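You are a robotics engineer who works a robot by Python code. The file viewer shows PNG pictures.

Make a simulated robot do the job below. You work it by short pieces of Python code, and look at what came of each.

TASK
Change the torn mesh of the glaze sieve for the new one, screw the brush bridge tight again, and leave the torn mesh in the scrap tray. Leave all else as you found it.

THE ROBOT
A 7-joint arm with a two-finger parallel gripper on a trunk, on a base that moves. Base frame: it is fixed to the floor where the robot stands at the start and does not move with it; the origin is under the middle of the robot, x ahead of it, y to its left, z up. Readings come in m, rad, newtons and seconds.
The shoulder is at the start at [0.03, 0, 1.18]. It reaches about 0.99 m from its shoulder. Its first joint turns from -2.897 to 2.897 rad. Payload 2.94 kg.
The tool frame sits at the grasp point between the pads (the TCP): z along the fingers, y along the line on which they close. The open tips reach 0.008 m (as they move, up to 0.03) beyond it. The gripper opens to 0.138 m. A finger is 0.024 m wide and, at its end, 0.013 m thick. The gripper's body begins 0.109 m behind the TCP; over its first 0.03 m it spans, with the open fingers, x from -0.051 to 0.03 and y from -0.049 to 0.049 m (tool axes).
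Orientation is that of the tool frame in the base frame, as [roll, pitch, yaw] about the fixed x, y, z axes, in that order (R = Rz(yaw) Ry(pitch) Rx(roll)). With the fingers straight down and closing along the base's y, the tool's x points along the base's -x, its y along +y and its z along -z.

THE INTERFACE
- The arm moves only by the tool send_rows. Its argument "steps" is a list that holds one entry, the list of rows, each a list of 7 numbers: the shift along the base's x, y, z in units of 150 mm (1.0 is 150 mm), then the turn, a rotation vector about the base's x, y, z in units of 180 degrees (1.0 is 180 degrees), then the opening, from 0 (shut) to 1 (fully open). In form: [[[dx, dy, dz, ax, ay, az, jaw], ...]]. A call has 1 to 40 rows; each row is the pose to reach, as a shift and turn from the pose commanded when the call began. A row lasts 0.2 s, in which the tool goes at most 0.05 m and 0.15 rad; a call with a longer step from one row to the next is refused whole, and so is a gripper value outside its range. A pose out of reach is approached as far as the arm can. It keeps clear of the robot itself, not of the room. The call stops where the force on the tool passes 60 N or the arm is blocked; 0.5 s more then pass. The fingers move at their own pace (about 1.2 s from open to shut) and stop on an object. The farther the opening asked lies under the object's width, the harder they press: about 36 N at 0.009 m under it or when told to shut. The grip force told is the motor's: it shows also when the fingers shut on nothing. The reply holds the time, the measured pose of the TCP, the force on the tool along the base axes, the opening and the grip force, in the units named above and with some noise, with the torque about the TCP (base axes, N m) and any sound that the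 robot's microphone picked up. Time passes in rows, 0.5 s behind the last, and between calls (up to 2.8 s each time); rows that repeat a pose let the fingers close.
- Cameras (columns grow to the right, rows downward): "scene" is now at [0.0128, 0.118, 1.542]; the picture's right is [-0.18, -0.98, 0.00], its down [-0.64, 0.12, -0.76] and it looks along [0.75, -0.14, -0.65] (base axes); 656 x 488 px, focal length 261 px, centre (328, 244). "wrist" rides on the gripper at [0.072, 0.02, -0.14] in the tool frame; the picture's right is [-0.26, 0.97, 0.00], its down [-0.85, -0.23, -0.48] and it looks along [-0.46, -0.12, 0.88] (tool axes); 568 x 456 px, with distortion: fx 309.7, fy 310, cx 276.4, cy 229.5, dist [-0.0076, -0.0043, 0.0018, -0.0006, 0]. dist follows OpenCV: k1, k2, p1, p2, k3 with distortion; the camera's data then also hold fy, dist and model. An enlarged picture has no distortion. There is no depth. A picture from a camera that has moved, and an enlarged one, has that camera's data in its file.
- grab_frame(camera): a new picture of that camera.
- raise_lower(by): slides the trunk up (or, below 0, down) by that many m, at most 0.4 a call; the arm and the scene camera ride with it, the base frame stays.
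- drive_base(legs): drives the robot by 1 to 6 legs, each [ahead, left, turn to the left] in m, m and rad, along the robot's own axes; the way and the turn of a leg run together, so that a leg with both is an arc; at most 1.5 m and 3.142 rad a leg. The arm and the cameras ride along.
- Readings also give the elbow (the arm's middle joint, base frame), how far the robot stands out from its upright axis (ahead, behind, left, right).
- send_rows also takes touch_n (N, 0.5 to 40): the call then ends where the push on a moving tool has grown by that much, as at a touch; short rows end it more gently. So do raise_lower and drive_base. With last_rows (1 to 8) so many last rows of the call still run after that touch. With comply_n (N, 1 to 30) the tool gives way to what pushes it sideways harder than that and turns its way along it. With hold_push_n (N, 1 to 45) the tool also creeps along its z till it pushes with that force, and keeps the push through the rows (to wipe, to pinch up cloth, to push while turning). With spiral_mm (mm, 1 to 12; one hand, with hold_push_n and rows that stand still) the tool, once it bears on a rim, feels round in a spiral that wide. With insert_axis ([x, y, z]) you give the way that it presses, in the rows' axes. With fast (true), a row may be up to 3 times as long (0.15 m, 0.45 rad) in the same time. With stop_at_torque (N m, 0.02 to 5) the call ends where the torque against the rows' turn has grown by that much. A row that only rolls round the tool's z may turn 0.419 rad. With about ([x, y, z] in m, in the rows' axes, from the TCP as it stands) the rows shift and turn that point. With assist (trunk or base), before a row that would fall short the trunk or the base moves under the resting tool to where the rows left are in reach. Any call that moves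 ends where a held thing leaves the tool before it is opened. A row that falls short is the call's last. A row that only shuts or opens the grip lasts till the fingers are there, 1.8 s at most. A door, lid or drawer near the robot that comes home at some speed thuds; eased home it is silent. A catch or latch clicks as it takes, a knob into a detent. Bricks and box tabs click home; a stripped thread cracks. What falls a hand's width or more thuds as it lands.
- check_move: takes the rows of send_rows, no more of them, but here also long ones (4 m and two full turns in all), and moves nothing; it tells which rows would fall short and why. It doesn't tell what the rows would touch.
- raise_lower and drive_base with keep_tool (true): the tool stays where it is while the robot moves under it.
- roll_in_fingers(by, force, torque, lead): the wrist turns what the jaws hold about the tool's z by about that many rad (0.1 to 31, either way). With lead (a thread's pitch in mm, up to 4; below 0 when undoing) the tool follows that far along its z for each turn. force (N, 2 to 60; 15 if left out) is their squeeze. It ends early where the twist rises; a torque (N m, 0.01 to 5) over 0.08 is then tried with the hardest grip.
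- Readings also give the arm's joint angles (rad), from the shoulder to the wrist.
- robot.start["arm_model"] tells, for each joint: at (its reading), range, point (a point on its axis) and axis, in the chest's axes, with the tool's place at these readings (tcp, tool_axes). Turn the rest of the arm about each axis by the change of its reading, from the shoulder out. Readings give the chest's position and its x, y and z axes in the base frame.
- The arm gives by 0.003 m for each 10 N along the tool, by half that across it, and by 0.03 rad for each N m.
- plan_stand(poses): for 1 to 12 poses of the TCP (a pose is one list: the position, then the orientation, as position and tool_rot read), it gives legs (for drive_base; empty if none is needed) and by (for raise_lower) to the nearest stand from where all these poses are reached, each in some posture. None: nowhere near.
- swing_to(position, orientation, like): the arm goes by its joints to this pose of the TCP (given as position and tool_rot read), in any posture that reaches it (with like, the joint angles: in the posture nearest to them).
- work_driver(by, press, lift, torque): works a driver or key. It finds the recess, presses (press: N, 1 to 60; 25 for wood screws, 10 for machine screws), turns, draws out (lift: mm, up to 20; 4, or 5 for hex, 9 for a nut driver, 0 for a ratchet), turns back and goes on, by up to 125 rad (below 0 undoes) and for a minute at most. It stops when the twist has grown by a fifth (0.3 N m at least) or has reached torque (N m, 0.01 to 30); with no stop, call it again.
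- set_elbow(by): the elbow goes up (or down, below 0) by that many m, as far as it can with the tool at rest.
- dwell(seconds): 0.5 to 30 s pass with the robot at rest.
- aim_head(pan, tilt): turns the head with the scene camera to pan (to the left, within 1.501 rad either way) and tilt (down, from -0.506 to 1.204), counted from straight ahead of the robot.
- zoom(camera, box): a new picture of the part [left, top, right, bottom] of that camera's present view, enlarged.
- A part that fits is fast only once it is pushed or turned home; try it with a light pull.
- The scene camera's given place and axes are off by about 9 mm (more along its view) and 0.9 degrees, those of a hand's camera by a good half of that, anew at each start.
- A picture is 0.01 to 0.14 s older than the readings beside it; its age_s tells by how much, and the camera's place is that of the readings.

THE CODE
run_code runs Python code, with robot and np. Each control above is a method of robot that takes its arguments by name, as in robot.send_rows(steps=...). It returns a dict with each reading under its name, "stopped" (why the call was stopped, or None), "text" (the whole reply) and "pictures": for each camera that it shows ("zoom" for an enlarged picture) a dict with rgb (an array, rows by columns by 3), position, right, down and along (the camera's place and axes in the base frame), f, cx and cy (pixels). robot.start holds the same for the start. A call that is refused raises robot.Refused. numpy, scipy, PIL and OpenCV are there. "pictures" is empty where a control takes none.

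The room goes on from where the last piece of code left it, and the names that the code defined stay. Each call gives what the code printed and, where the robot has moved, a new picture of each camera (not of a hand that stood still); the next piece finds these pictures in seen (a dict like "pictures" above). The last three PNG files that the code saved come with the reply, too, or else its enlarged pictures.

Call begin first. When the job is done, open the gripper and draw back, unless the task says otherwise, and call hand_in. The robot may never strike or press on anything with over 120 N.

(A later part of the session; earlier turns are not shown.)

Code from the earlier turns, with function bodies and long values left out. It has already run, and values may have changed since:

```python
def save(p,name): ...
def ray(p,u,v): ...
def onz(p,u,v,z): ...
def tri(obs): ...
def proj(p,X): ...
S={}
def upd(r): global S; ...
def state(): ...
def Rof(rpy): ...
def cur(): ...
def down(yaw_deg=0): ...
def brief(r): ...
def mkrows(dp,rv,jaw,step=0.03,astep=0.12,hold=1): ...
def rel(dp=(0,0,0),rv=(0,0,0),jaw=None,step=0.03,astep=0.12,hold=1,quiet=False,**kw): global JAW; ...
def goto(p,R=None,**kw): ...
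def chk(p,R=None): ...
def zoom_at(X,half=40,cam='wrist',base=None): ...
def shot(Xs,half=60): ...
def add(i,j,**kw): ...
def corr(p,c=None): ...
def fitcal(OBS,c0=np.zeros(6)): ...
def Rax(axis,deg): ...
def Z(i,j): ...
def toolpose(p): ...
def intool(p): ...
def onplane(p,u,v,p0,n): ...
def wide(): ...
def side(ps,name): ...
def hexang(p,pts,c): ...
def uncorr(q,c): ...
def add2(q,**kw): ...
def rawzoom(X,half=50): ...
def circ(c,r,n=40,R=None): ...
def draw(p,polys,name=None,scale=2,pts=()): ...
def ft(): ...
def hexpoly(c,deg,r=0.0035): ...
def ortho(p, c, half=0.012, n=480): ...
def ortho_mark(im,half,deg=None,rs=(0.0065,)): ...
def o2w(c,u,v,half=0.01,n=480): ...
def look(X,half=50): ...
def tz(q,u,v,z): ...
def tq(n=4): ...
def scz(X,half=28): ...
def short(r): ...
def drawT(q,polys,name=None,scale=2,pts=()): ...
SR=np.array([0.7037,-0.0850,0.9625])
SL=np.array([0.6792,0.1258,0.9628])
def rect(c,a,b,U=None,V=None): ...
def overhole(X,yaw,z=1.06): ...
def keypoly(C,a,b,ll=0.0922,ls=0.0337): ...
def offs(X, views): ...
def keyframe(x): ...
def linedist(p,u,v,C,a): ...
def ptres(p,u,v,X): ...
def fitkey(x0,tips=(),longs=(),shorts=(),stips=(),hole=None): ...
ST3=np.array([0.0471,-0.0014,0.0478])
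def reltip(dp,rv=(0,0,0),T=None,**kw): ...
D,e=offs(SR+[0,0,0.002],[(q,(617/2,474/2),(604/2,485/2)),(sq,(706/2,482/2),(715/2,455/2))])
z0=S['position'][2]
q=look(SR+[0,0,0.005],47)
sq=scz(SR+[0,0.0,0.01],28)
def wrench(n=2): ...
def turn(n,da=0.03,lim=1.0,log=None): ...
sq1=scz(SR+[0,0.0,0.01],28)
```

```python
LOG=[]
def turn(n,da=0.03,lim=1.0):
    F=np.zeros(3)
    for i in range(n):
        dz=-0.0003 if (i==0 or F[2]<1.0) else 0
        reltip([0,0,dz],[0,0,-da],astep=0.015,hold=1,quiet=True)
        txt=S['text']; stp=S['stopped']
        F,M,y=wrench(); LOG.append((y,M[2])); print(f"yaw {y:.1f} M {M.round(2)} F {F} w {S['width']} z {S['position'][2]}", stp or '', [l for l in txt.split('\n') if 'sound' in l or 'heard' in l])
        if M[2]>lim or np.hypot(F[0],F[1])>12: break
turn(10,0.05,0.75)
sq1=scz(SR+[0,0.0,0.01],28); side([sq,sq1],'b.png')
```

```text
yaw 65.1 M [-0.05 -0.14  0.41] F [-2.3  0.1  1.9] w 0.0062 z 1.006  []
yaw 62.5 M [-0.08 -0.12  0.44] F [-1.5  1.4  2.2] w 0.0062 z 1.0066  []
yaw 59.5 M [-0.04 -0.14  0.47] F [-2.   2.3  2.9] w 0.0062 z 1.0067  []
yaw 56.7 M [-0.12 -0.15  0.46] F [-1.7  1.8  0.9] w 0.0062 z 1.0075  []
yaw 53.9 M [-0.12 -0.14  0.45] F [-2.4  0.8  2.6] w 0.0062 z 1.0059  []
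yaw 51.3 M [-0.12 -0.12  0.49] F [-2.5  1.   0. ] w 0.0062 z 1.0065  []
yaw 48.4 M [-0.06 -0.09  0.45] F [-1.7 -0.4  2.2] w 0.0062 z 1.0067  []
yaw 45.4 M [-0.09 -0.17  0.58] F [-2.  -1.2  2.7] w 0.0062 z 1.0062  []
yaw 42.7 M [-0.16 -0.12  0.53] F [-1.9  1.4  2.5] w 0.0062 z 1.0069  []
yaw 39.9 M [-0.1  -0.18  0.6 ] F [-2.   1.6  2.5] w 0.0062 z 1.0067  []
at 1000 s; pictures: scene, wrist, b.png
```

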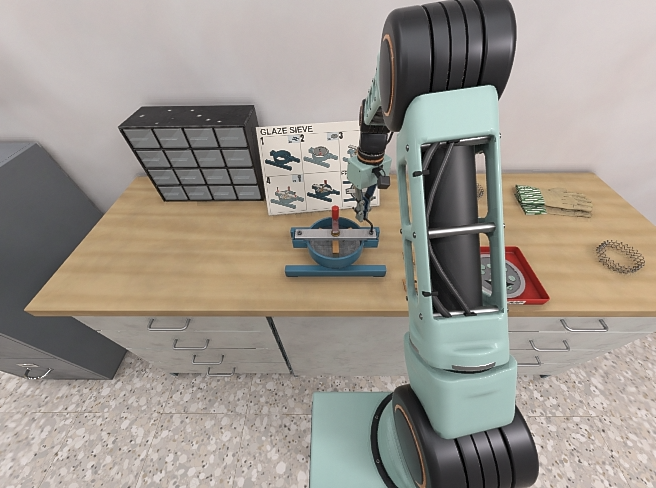

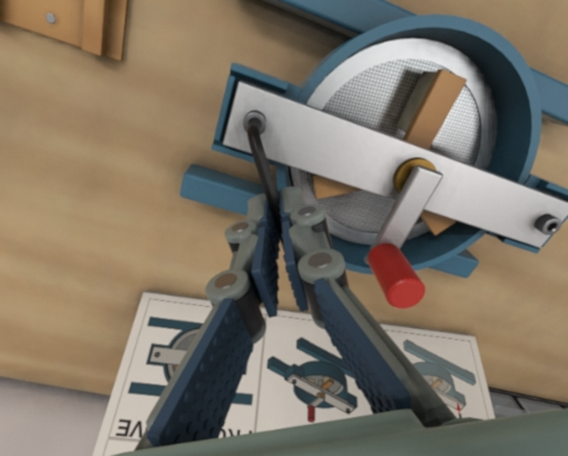

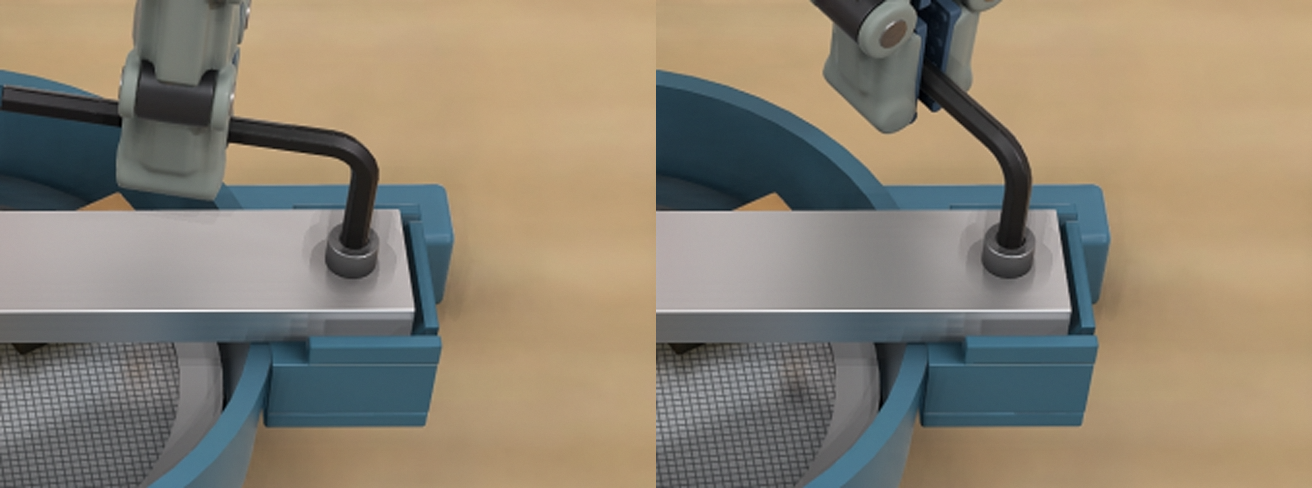

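```python
turn(11,0.05,0.85)
sq1=scz(SR+[0,0.0,0.01],28); side([sq,sq1],'b.png')
```

```text
yaw 36.6 M [-0.13 -0.12  0.58] F [-1.2  1.   2.5] w 0.0062 z 1.0066  []
yaw 34.4 M [-0.13 -0.09  0.57] F [-2.5  0.7  2.8] w 0.0062 z 1.0055  []
yaw 31.3 M [-0.07 -0.09  0.64] F [-2.4  0.6 -0.2] w 0.0062 z 1.007  []
yaw 28.5 M [-0.17 -0.12  0.64] F [-1.7  1.1  2.4] w 0.0062 z 1.0055  []
yaw 25.6 M [-0.18 -0.11  0.69] F [-2.4  1.6  2.8] w 0.0062 z 1.0062  []
yaw 22.7 M [-0.08 -0.27  0.71] F [-2.6  0.9  4.2] w 0.0062 z 1.0069  []
yaw 20.1 M [-0.16 -0.19  0.74] F [-2.6  2.3  2.5] w 0.0062 z 1.0072  []
yaw 17.1 M [-0.32 -0.16  0.74] F [-3.   3.3  2.2] w 0.0062 z 1.0069  []
yaw 14.5 M [-0.13 -0.14  0.73] F [-2.8  1.3  2.6] w 0.0062 z 1.0068  []
yaw 11.6 M [-0.21 -0.06  0.77] F [-1.2  2.4  3.5] w 0.0063 z 1.0061  []
yaw 8.9 M [-0.21 -0.17  0.81] F [-2.7  2.8  2.1] w 0.006 z 1.0053  []
at 1024 s; pictures: scene, wrist, b.png
```

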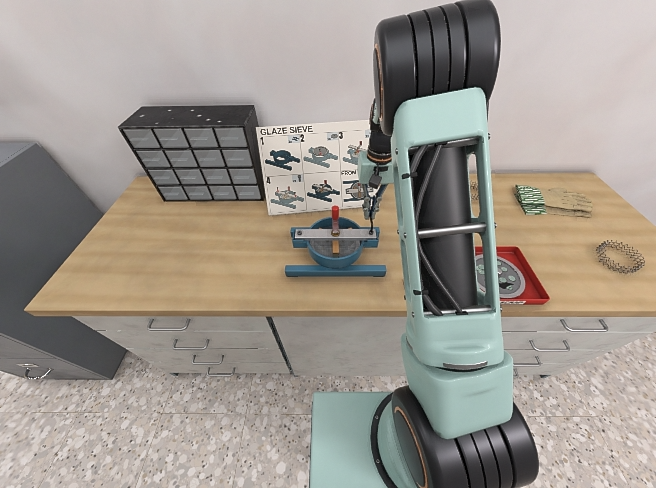

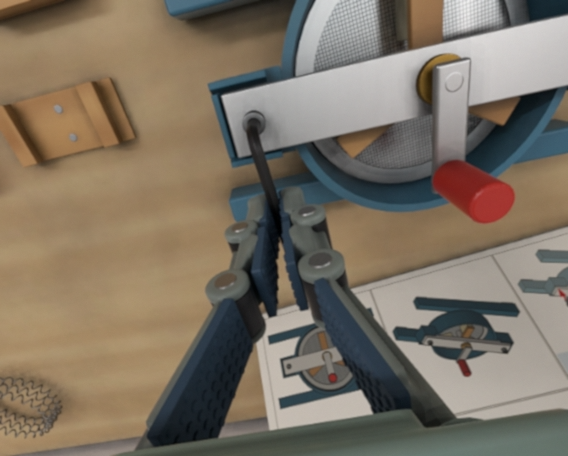

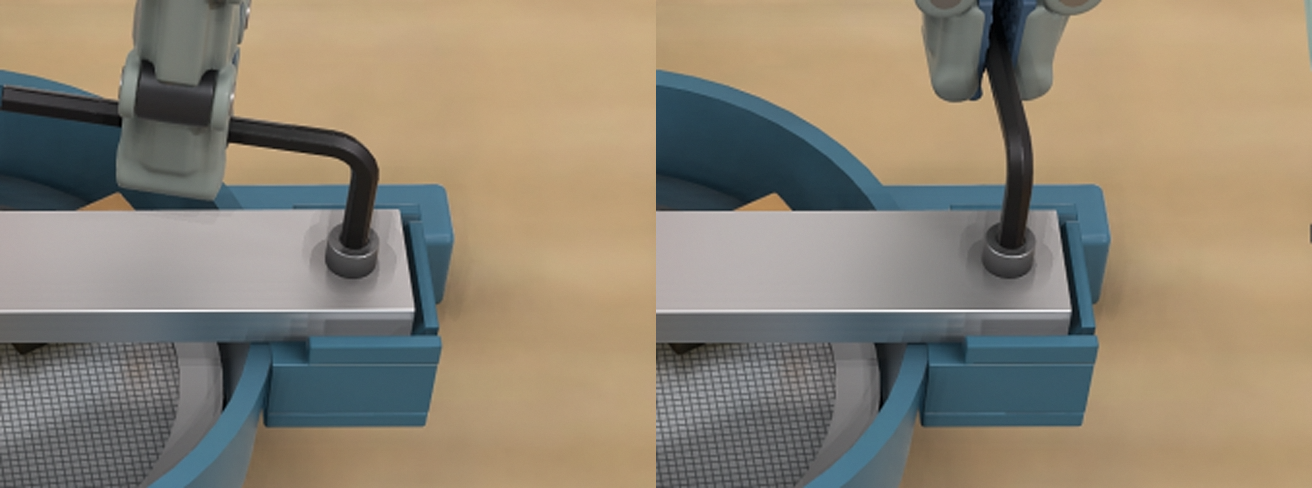

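```python
turn(12,0.05,1.03)
sq1=scz(SR+[0,0.0,0.01],28); side([sq,sq1],'b.png')
```

```text
yaw 5.9 M [-0.14 -0.16  0.8 ] F [-2.6  2.3  2.1] w 0.0065 z 1.0051  []
yaw 3.0 M [-0.23 -0.03  0.82] F [-0.5  3.1  4.6] w 0.0065 z 1.0061  []
yaw 0.2 M [-0.26 -0.12  0.9 ] F [-0.8  3.1  2.6] w 0.0065 z 1.0056  []
yaw 357.4 M [-0.18 -0.15  0.9 ] F [-2.3  2.7  2.2] w 0.0065 z 1.0058  []
yaw 354.8 M [-0.23 -0.01  0.92] F [-0.8  3.3  2.2] w 0.0065 z 1.0061  []
yaw 352.1 M [-0.21 -0.09  1.02] F [-0.9  3.3  2.2] w 0.0065 z 1.0059  []
yaw 349.2 M [-0.27 -0.09  1.21] F [-1.   5.7  1.9] w 0.0078 z 1.006  []
at 1039 s; pictures: scene, wrist, b.png
```

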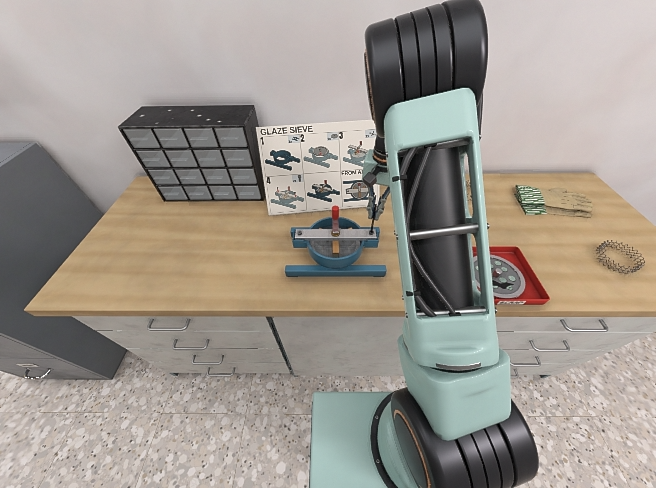

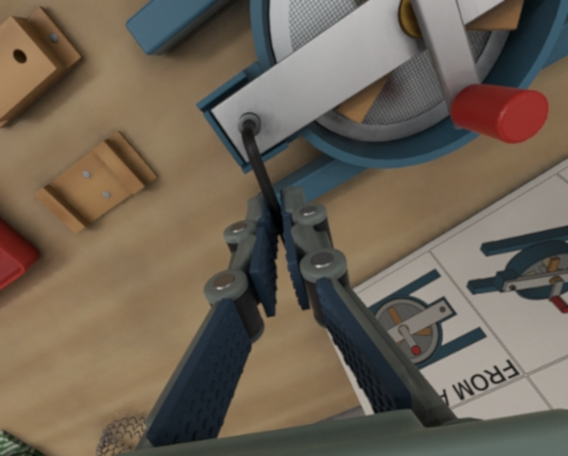

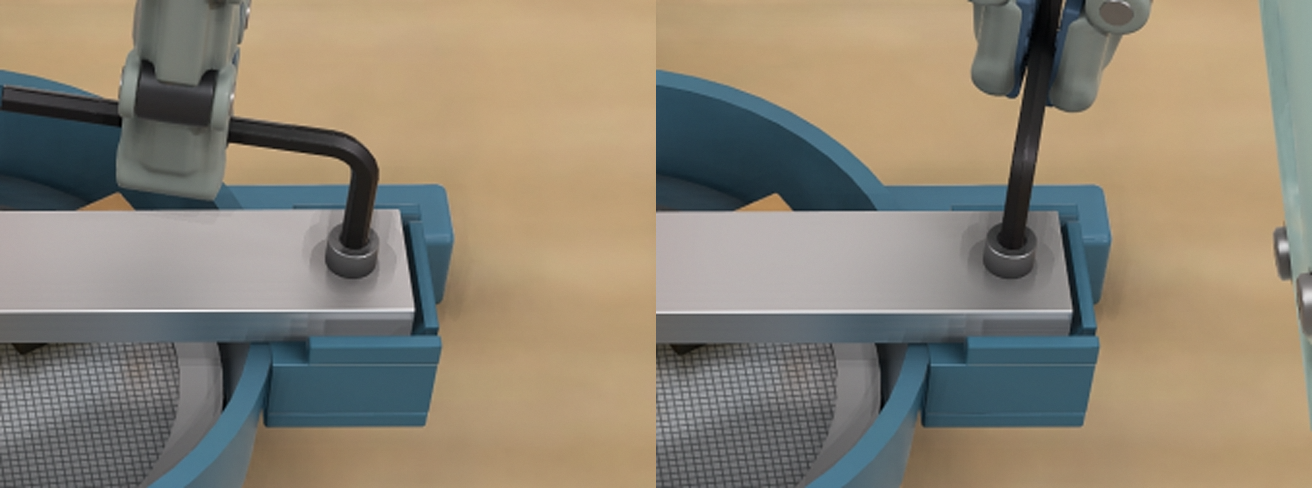

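```python
def unload(n=10):
    for i in range(n):
        reltip([0,0,0.0001],[0,0,0.02],astep=0.02,hold=1,quiet=True)
        F,M,y=wrench(); print(f"yaw {y:.1f} M {M.round(2)} F {F} w {S['width']}")
        if M[2]<0.08: break
    return F,M
F,M=unload()
rel([F[0]*0.00012,F[1]*0.00012,0],hold=1,quiet=True); print(wrench())
rel([0,0,0.016],step=0.001,hold=0,touch_n=5); print(wrench())
q=look(SR+[0,0,0.005],47); sq1=scz(SR+[0,0.0,0.01],28); side([q,sq1],'b.png')
```

```text
yaw 350.2 M [-0.23 -0.07  1.15] F [-0.8  5.6  2. ] w 0.0075
yaw 351.3 M [-0.21 -0.2   1.07] F [-0.7  3.9  2. ] w 0.0067
yaw 352.1 M [-0.16 -0.01  0.82] F [-0.6  3.  -0.2] w 0.0066
yaw 352.9 M [-0.16 -0.08  0.63] F [0.  0.8 2.4] w 0.0059
yaw 353.7 M [-0.04 -0.2   0.22] F [-1.6 -1.4  2.2] w 0.0059
yaw 354.6 M [0.02 0.03 0.07] F [-2.  -2.2  1. ] w 0.0056
(array([-2.1, -2.1,  0.6]), array([-0.0005,  0.0404,  0.0444]), np.float64(354.694831735388))
t 1051.1 pos [0.7507, -0.0878, 1.0053] rot [3.118, 0.022, 3.052] F [-0.2, -0.5, 0.1] T [-0.03, 0.02, 0.07] w 0.0056 g 35.2 stop stopped in row 5: the force on the tool changed by as much as was asked; the commanded pose now lies on the row's line, as far along as the tool got
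(array([-1.4, -1.6, -0.1]), array([-0.0067,  0.0065,  0.1056]), np.float64(354.52294439684874))
at 1052 s; pictures: scene, wrist, b.png
```

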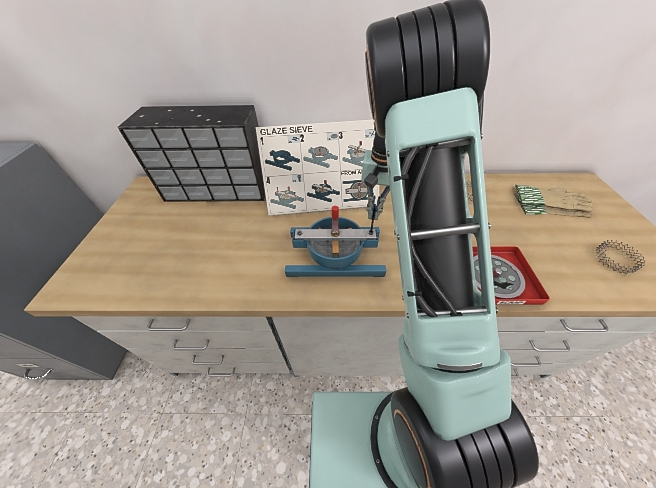

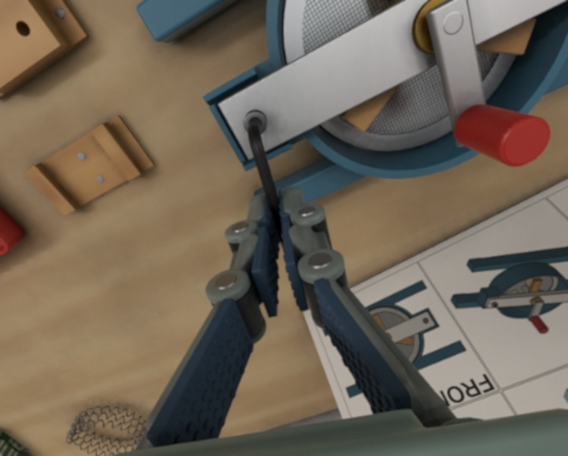

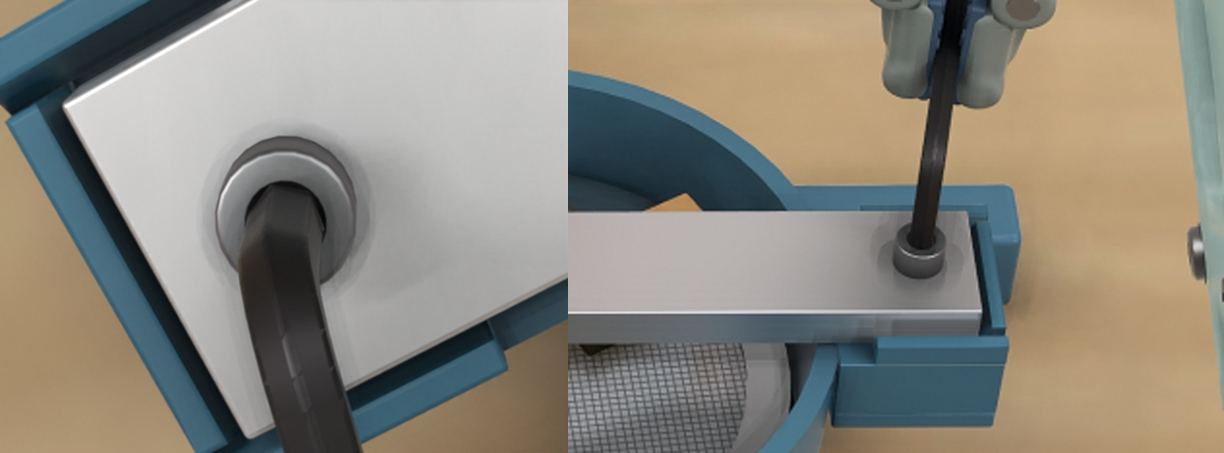

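```python
reltip([-0.0004,-0.0004,0],[0,0,0.025],hold=1,quiet=True); F,M,y=wrench(); print(F,M.round(2),y)
def pullout(n=12):
    F=wrench(1)[0]
    for i in range(n):
        rel([F[0]*0.0001,F[1]*0.0001,0.001],hold=1,quiet=True); F,M,y=wrench(1); print(S['position'],F,M.round(2))
        if F[2]<-4.5: break
pullout()
q=look(SR+[0,0,0.005],47); sq1=scz(SR+[0,0.0,0.01],28); side([q,sq1],'b.png')
```

```text
[ 0.5 -2.1  0. ] [-0. -0.  0.] 355.84074732564966
[0.749, -0.0884, 1.0051] [-0.4 -1.3 -1.9] [ 0.02 -0.02 -0.  ]
[0.7499, -0.088, 1.0079] [-0.8 -1.8 -2.6] [ 0.03  0.02 -0.01]
[0.7492, -0.088, 1.0085] [-1.  -0.9 -3. ] [0.04 0.05 0.03]
[0.7492, -0.088, 1.0086] [-1.1 -1.2 -2.1] [ 0.02 -0.04 -0.03]
[0.7502, -0.0875, 1.0088] [-1.  -0.9 -3.1] [ 0.   -0.01  0.02]
[0.75, -0.0859, 1.0108] [-0.2 -0.3 -0.2] [ 0.01 -0.01 -0.02]
[0.7505, -0.0882, 1.0113] [-0.2  0.  -0.1] [-0.02  0.    0.02]
[0.7493, -0.0879, 1.0141] [-0.   0.2  0.1] [-0.02 -0.03  0.05]
[0.7493, -0.0868, 1.0135] [-0.4  0.1 -0.2] [ 0.02 -0.04  0.02]
[0.7502, -0.0876, 1.0157] [-0.4  0.1  0.1] [ 0.   -0.03  0.01]
[0.7502, -0.0865, 1.0169] [0.3 0.2 0.2] [-0.03 -0.02  0.  ]
[0.7501, -0.0873, 1.0175] [-0.6  0.2 -0.2] [ 0.01 -0.04  0.02]
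at 1067 s; pictures: scene, wrist, b.png
```

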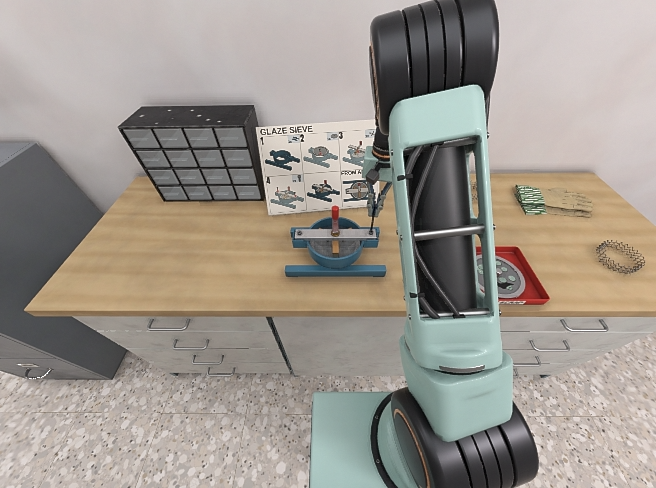

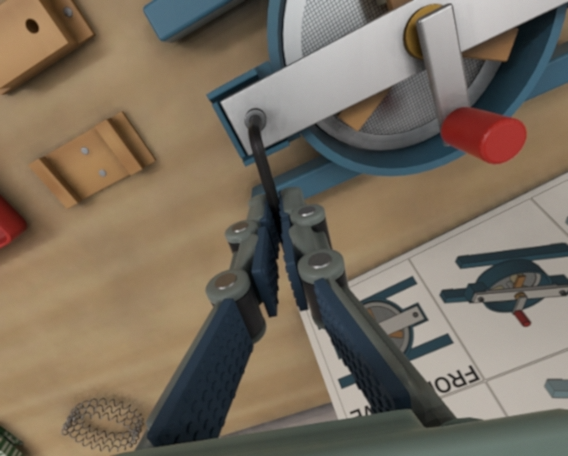

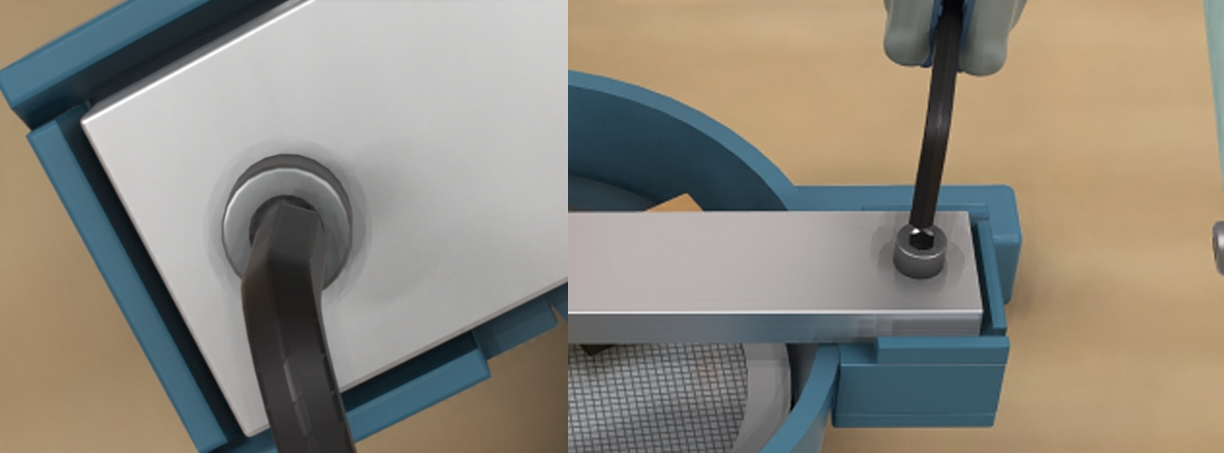

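```python
Rtilt=down(np.degrees(S['tool_rot'][2])+180).inv()*cur()[1]
print(Rtilt.as_rotvec())
rel([0,0,0.075],step=0.02)
R=down(91)*Rtilt
goto(SL+[0,0,0.085]-R.apply(ST3),R)
goto(SL+[0,0,0.015]-R.apply(ST3),R,step=0.01); state()
print(S['joint angles'],S['elbow'])
q=look(SL+[0,0,0.01],50); sq=scz(SL+[0,0.03,0.02],32)
draw(q,[circ(SL,0.0065),hexpoly(SL,31)],'a.png'); draw(sq,[],'b.png')
```

```text
[-0.0256 -0.019  -0.0002]
t 1067.7 pos [0.7514, -0.0883, 1.0936] rot [3.116, 0.019, 3.067] F [0.0, -0.4, 0.1] T [-0.02, -0.01, 0.0] w 0.0056 g 34.8 stop None
t 1071.0 pos [0.6748, 0.1715, 1.0944] rot [3.117, 0.018, -1.549] F [0.5, -0.3, -1.2] T [0.05, -0.02, 0.01] w 0.0056 g 33.8 stop None
t 1072.8 pos [0.6799, 0.1734, 1.0276] rot [3.113, 0.017, -1.553] F [-0.2, -0.1, -0.1] T [-0.05, 0.0, 0.04] w 0.0056 g 34.1 stop None
[-0.468, 0.679, 0.017, 1.37, 0.019, 1.105, -1.0] [0.417, -0.0192, 1.4328]
at 1073 s; pictures: scene, wrist, a.png, b.png
```

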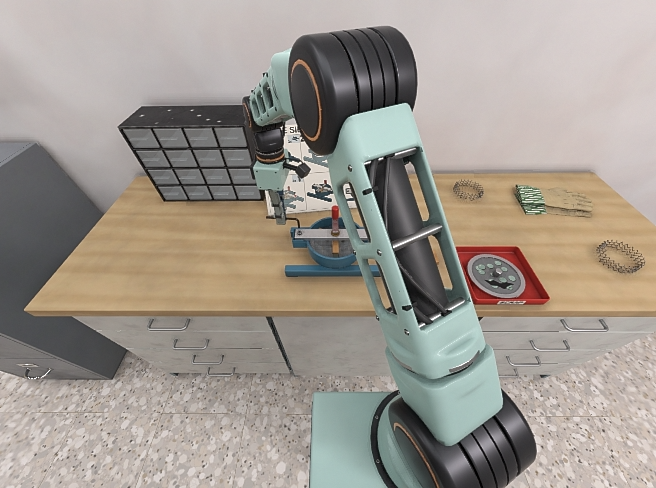

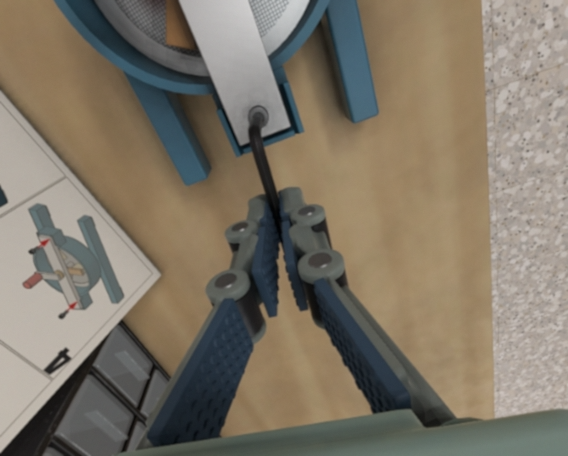

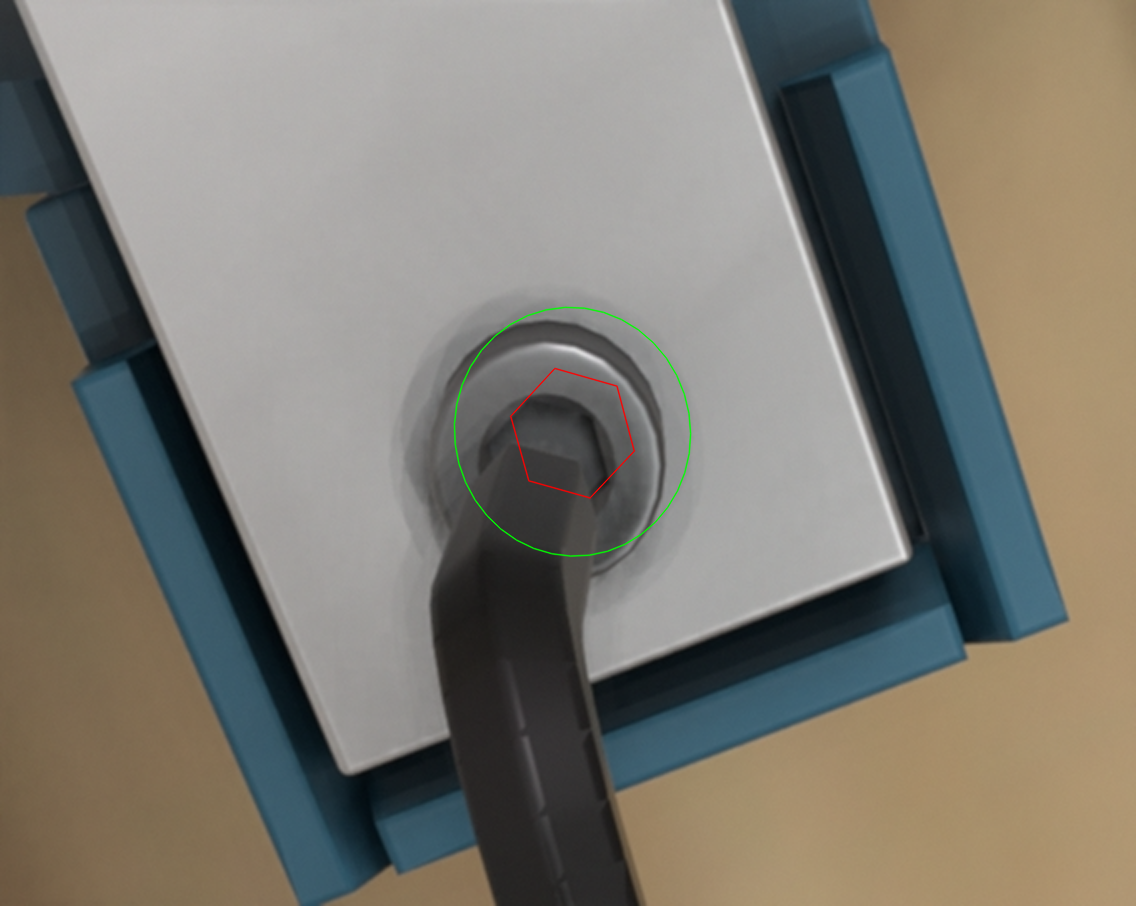

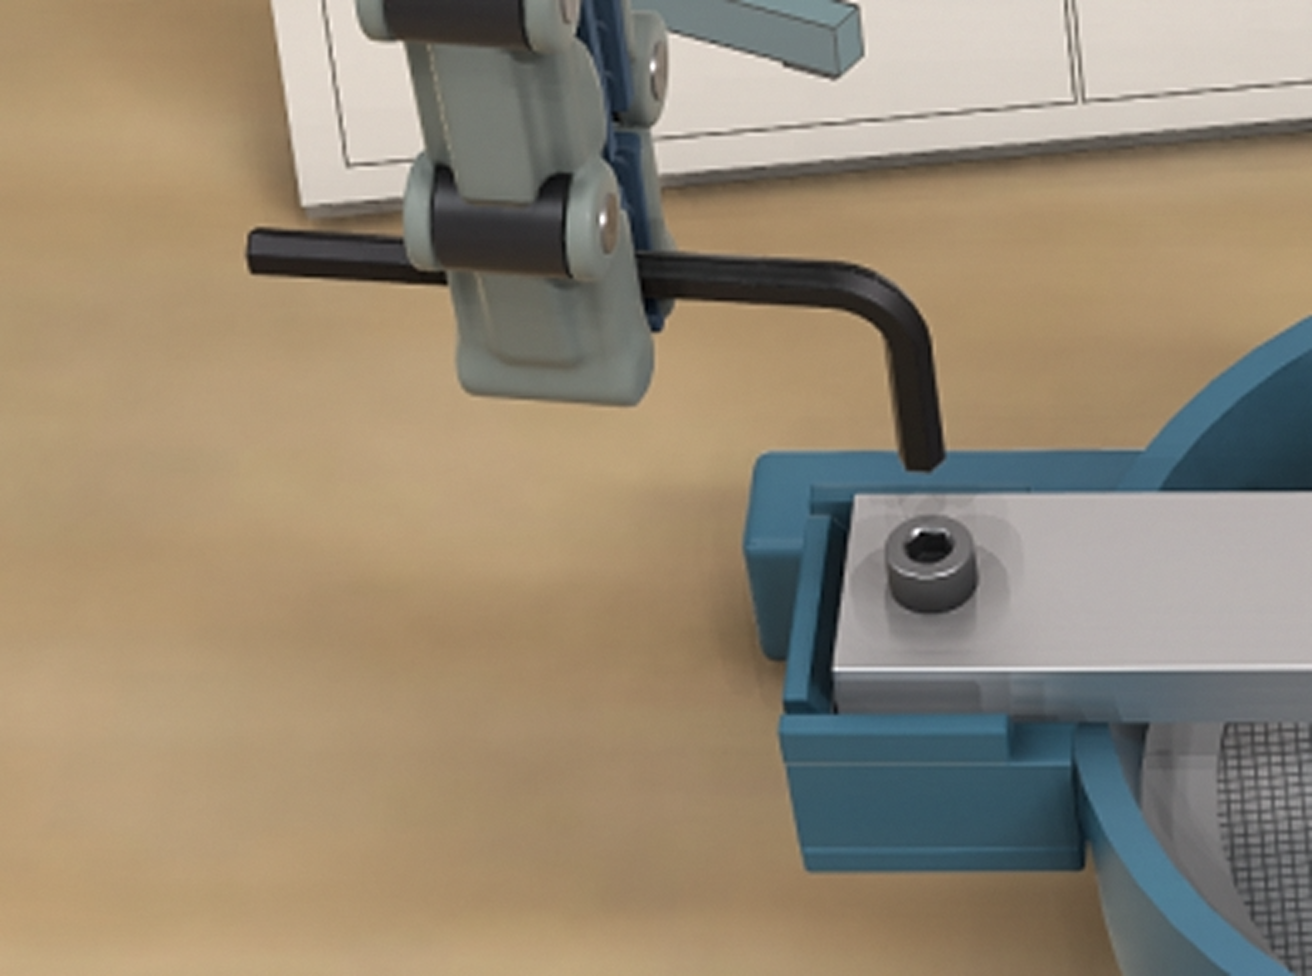

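```python
tp,tR=q['tool']
D,e=offs(SL+[0,0,0.007],[(q,(546/2,464/2),(532/2,508/2)),(sq,(928/2,545/2),(922/2,458/2))]); print(D,e)
sq2=dict(sq); o,d=ray(sq,928/2,545/2); r_=SL-o; sq2['position']=o+(r_-(r_@d)*d)
n=tR.apply([0,1,0]); p0=SL+D
A1_=onplane(sq2,256/2,251/2,p0,n);A2_=onplane(sq2,820/2,283/2,p0,n); dd=A1_-A2_; sl=np.arcsin(dd[2]/np.linalg.norm(dd)); print('long leg slope',np.degrees(sl))
reltip([-D[0],-D[1],-(D[2]-0.004)],step=0.003); state()
q=look(SL+[0,0,0.005],47); sq=scz(SL+[0,0.0,0.01],28)
draw(q,[],'a.png'); draw(sq,[],'b.png')
```

```text
[ 0.0003 -0.0006  0.0178] [-0.  -0.1 -0.2 -0. ]
long leg slope -0.8130782493467584
t 1074.7 pos [0.681, 0.1733, 1.0134] rot [3.113, 0.017, -1.553] F [-0.7, -0.1, 0.0] T [0.02, 0.02, 0.01] w 0.0056 g 34.7 stop None
at 1075 s; pictures: scene, wrist, a.png, b.png
```

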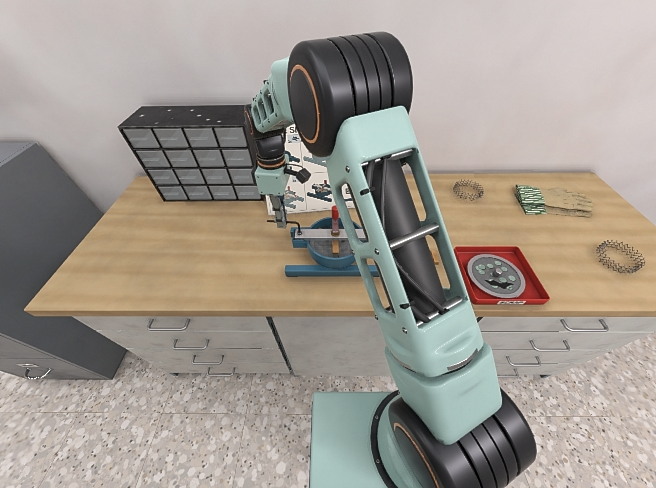

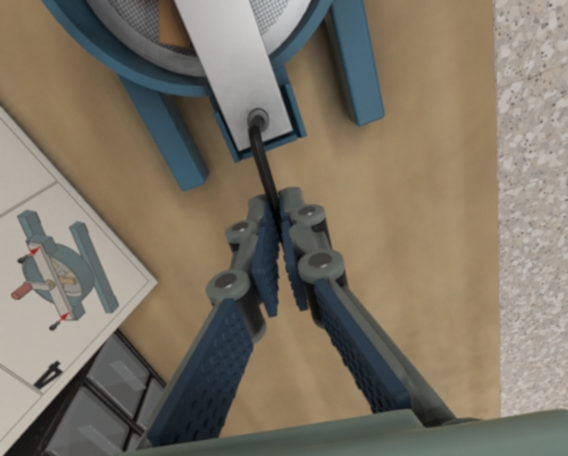

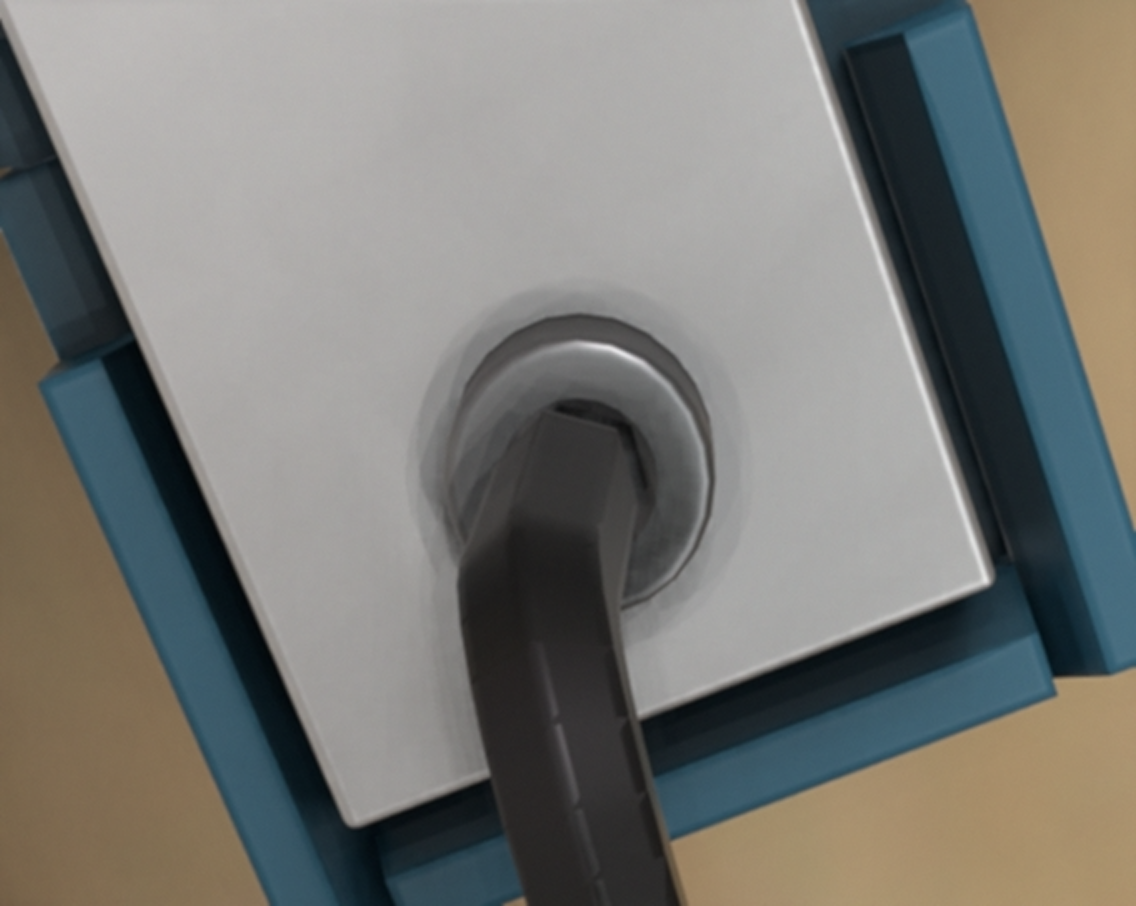

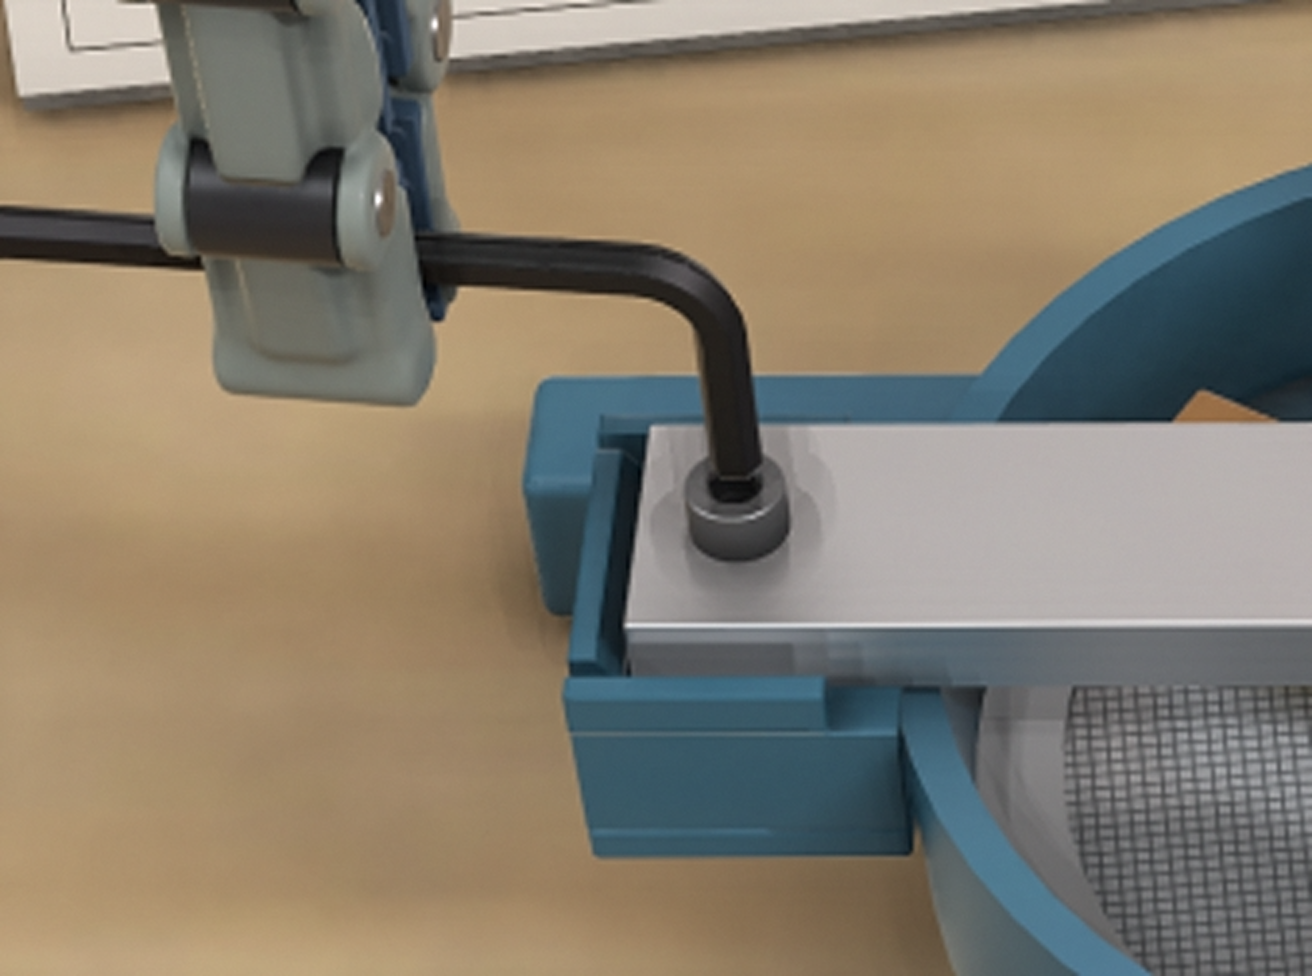

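```python
D,e=offs(SL+[0,0,0.002],[(q,(577/2,480/2),(565/2,478/2)),(sq,(736/2,486/2),(735/2,464/2))]); print(D,e)
z0=S['position'][2]
rel([-D[0],-D[1],0],rv=0.008*cur()[1].apply([0,1,0])*0,hold=1)
tot=0
for i in range(14):
    rel([0,0,-0.0008],hold=1,quiet=True); tot+=0.8; F,M,y=wrench(1); print(round(tot,1),S['position'],F,M.round(2))
    if F[2]>2.2: break
q=look(SL+[0,0,0.005],47); sq=scz(SL+[0,0.0,0.01],28)
draw(q,[],'a.png'); draw(sq,[],'b.png')
```

```text
[ 0.0003 -0.0007  0.0038] [0.3 0.7 2.2 0.2]
t 1075.7 pos [0.681, 0.1733, 1.0139] rot [3.113, 0.017, -1.553] F [-0.4, -1.3, 0.6] T [0.01, 0.0, 0.01] w 0.0056 g 34.9 stop None
0.8 [0.6806, 0.1736, 1.0136] [ 0.1 -0.  -0.2] [-0.02  0.01 -0.02]
1.6 [0.6788, 0.1736, 1.0126] [ 0.1 -0.   0.2] [ 0.01 -0.01 -0.01]
2.4 [0.6787, 0.174, 1.011] [-0.1  0.  -0. ] [ 0.   -0.01 -0.02]
3.2 [0.6789, 0.1739, 1.0114] [ 0.  -0.  -0.6] [-0.01 -0.01 -0.01]
4.0 [0.6795, 0.1739, 1.0103] [0.1 0.  0.7] [ 0.   -0.01  0.05]
4.8 [0.6796, 0.1741, 1.01] [0.7 0.6 2.1] [ 0.01 -0.    0.04]
5.6 [0.6796, 0.1741, 1.01] [0.8 1.4 2.2] [-0.05  0.    0.02]
6.4 [0.6797, 0.1746, 1.0076] [ 0.9  0.2 -0.7] [ 0.01  0.01 -0.06]
7.2 [0.6797, 0.1747, 1.0074] [-0.2 -0.3 -0.2] [0.02 0.   0.03]
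8.0 [0.6788, 0.1737, 1.0064] [-0.3 -0.2 -0.5] [-0.   -0.02  0.04]
8.8 [0.6788, 0.1737, 1.0064] [ 0.  -0.3 -0.4] [ 0.02 -0.   -0.02]
9.6 [0.6788, 0.1738, 1.006] [0.5 0.2 1.3] [-0.02  0.03  0.02]
10.4 [0.6788, 0.1739, 1.0059] [-0.1  0.4  3.9] [-0.02 -0.03  0.01]
at 1089 s; pictures: scene, wrist, a.png, b.png
```

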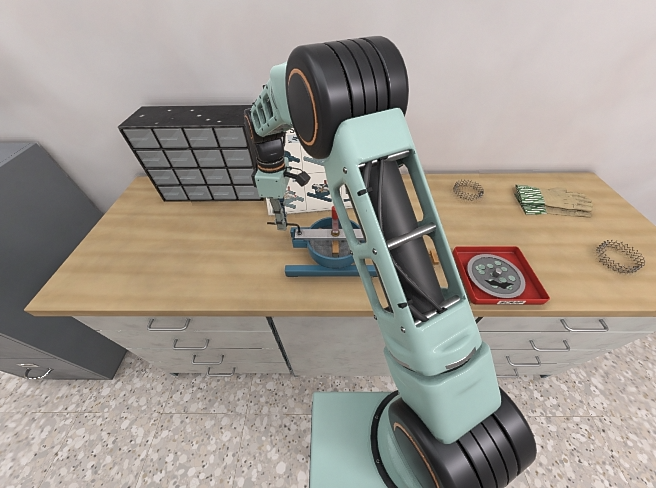

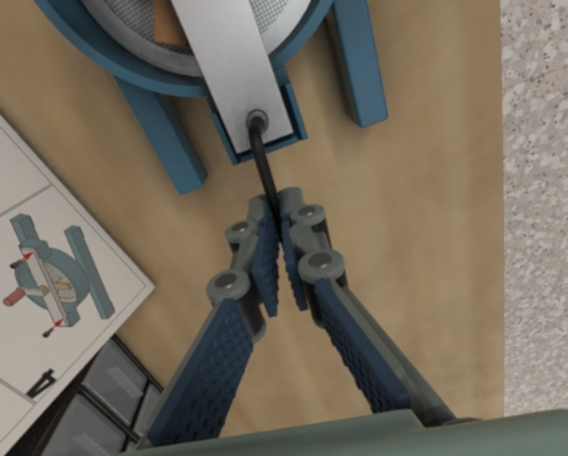

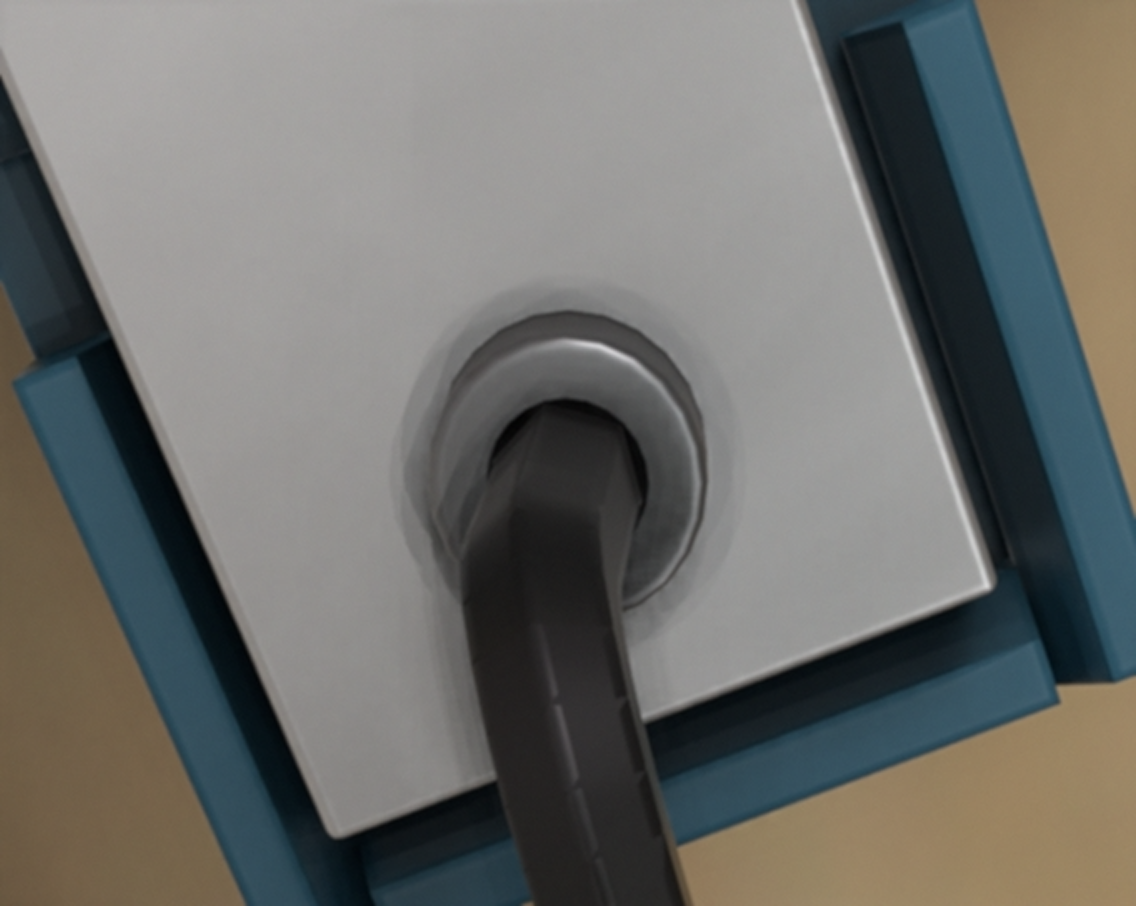

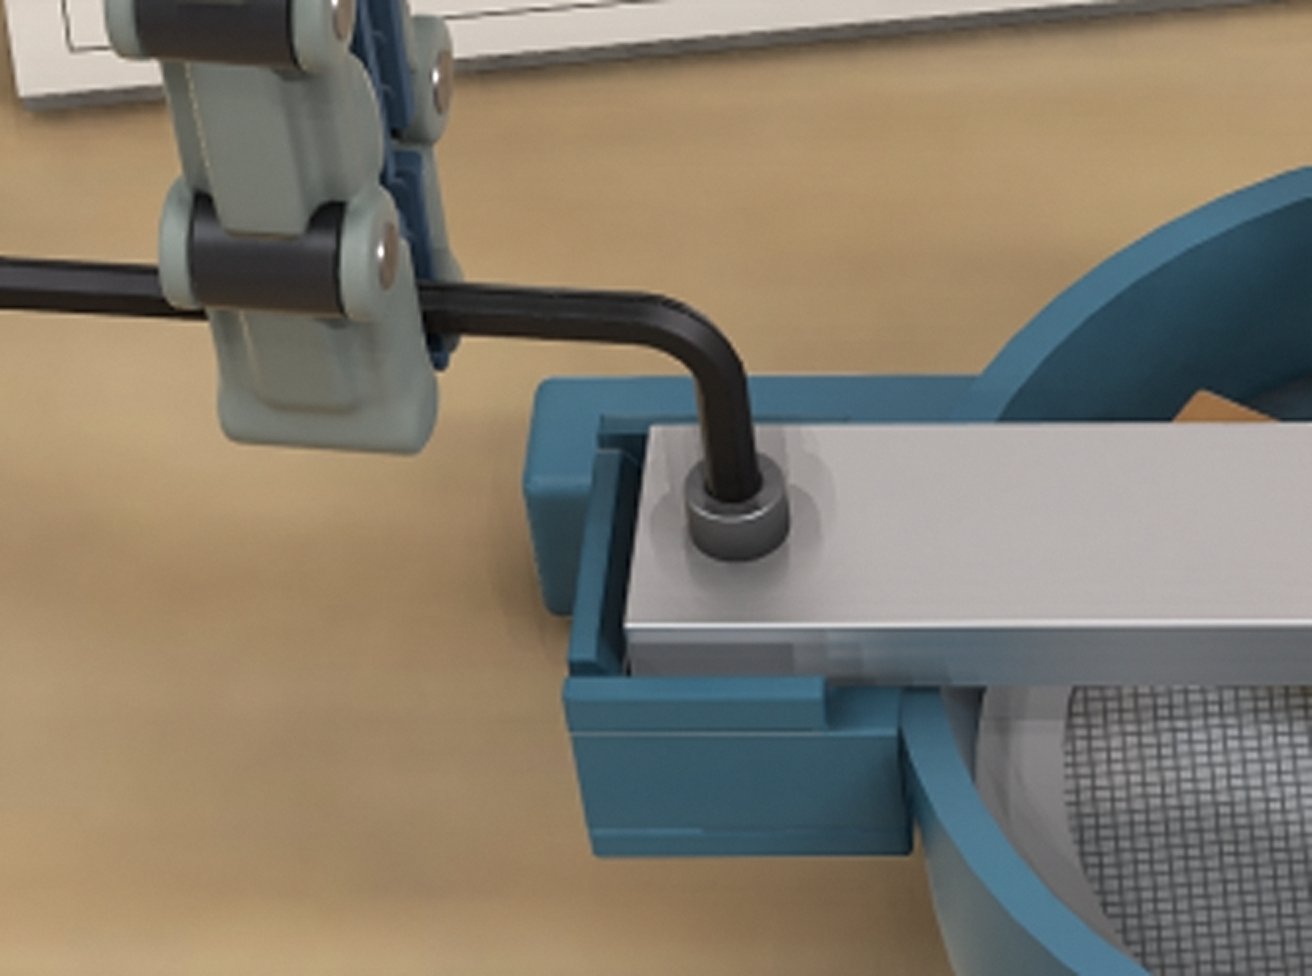

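```python
rel([0,0,0.0003],hold=0,quiet=True)
turn(16,0.08,0.8)
sq1=scz(SL+[0,0.0,0.01],28); side([sq,sq1],'b.png')
```

```text
yaw 86.7 M [-0.01 -0.11  0.09] F [-0.7  1.4  3.2] w 0.0056 z 1.0063  []
yaw 82.1 M [ 0.12 -0.07  0.29] F [-0.4 -0.3  4.7] w 0.0056 z 1.0057  []
yaw 77.8 M [ 0.21 -0.15  0.34] F [-2.  -1.1  3. ] w 0.0056 z 1.0052  []
yaw 73.1 M [ 0.25 -0.14  0.34] F [-1.2 -0.6  4.6] w 0.0061 z 1.0062  []
yaw 68.8 M [ 0.08 -0.1   0.43] F [0.5 0.3 2.2] w 0.0061 z 1.0048  []
yaw 64.1 M [-0.01 -0.13  0.42] F [-0.9  1.9  2.9] w 0.0061 z 1.0054  []
yaw 59.4 M [ 0.13 -0.22  0.42] F [-1.2 -0.4  4.5] w 0.0061 z 1.0046  []
yaw 54.9 M [ 0.1  -0.19  0.47] F [-1.4 -0.4  4.3] w 0.0061 z 1.0057  []
yaw 50.5 M [ 0.15 -0.25  0.46] F [-1.4 -0.8  4.3] w 0.0061 z 1.0048  []
yaw 45.9 M [ 0.01 -0.19  0.53] F [-0.9  1.   4.4] w 0.0061 z 1.0049  []
yaw 41.4 M [ 0.11 -0.28  0.58] F [-0.2  0.5  4.8] w 0.0061 z 1.0057  []
yaw 36.9 M [-0.01 -0.15  0.59] F [-2.   1.2  2.8] w 0.0061 z 1.0059  []
yaw 32.4 M [-0.04 -0.21  0.6 ] F [-1.2  0.5  4.5] w 0.0061 z 1.0067  []
yaw 27.5 M [-0.01 -0.31  0.69] F [-2.   1.4  4.4] w 0.0061 z 1.0045  []
yaw 23.4 M [-0.01 -0.28  0.68] F [-2.   0.5  4.2] w 0.0061 z 1.005  []
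yaw 18.7 M [-0.07 -0.17  0.71] F [-0.3  0.3  4.2] w 0.0061 z 1.0056  []
at 1130 s; pictures: scene, wrist, b.png
```

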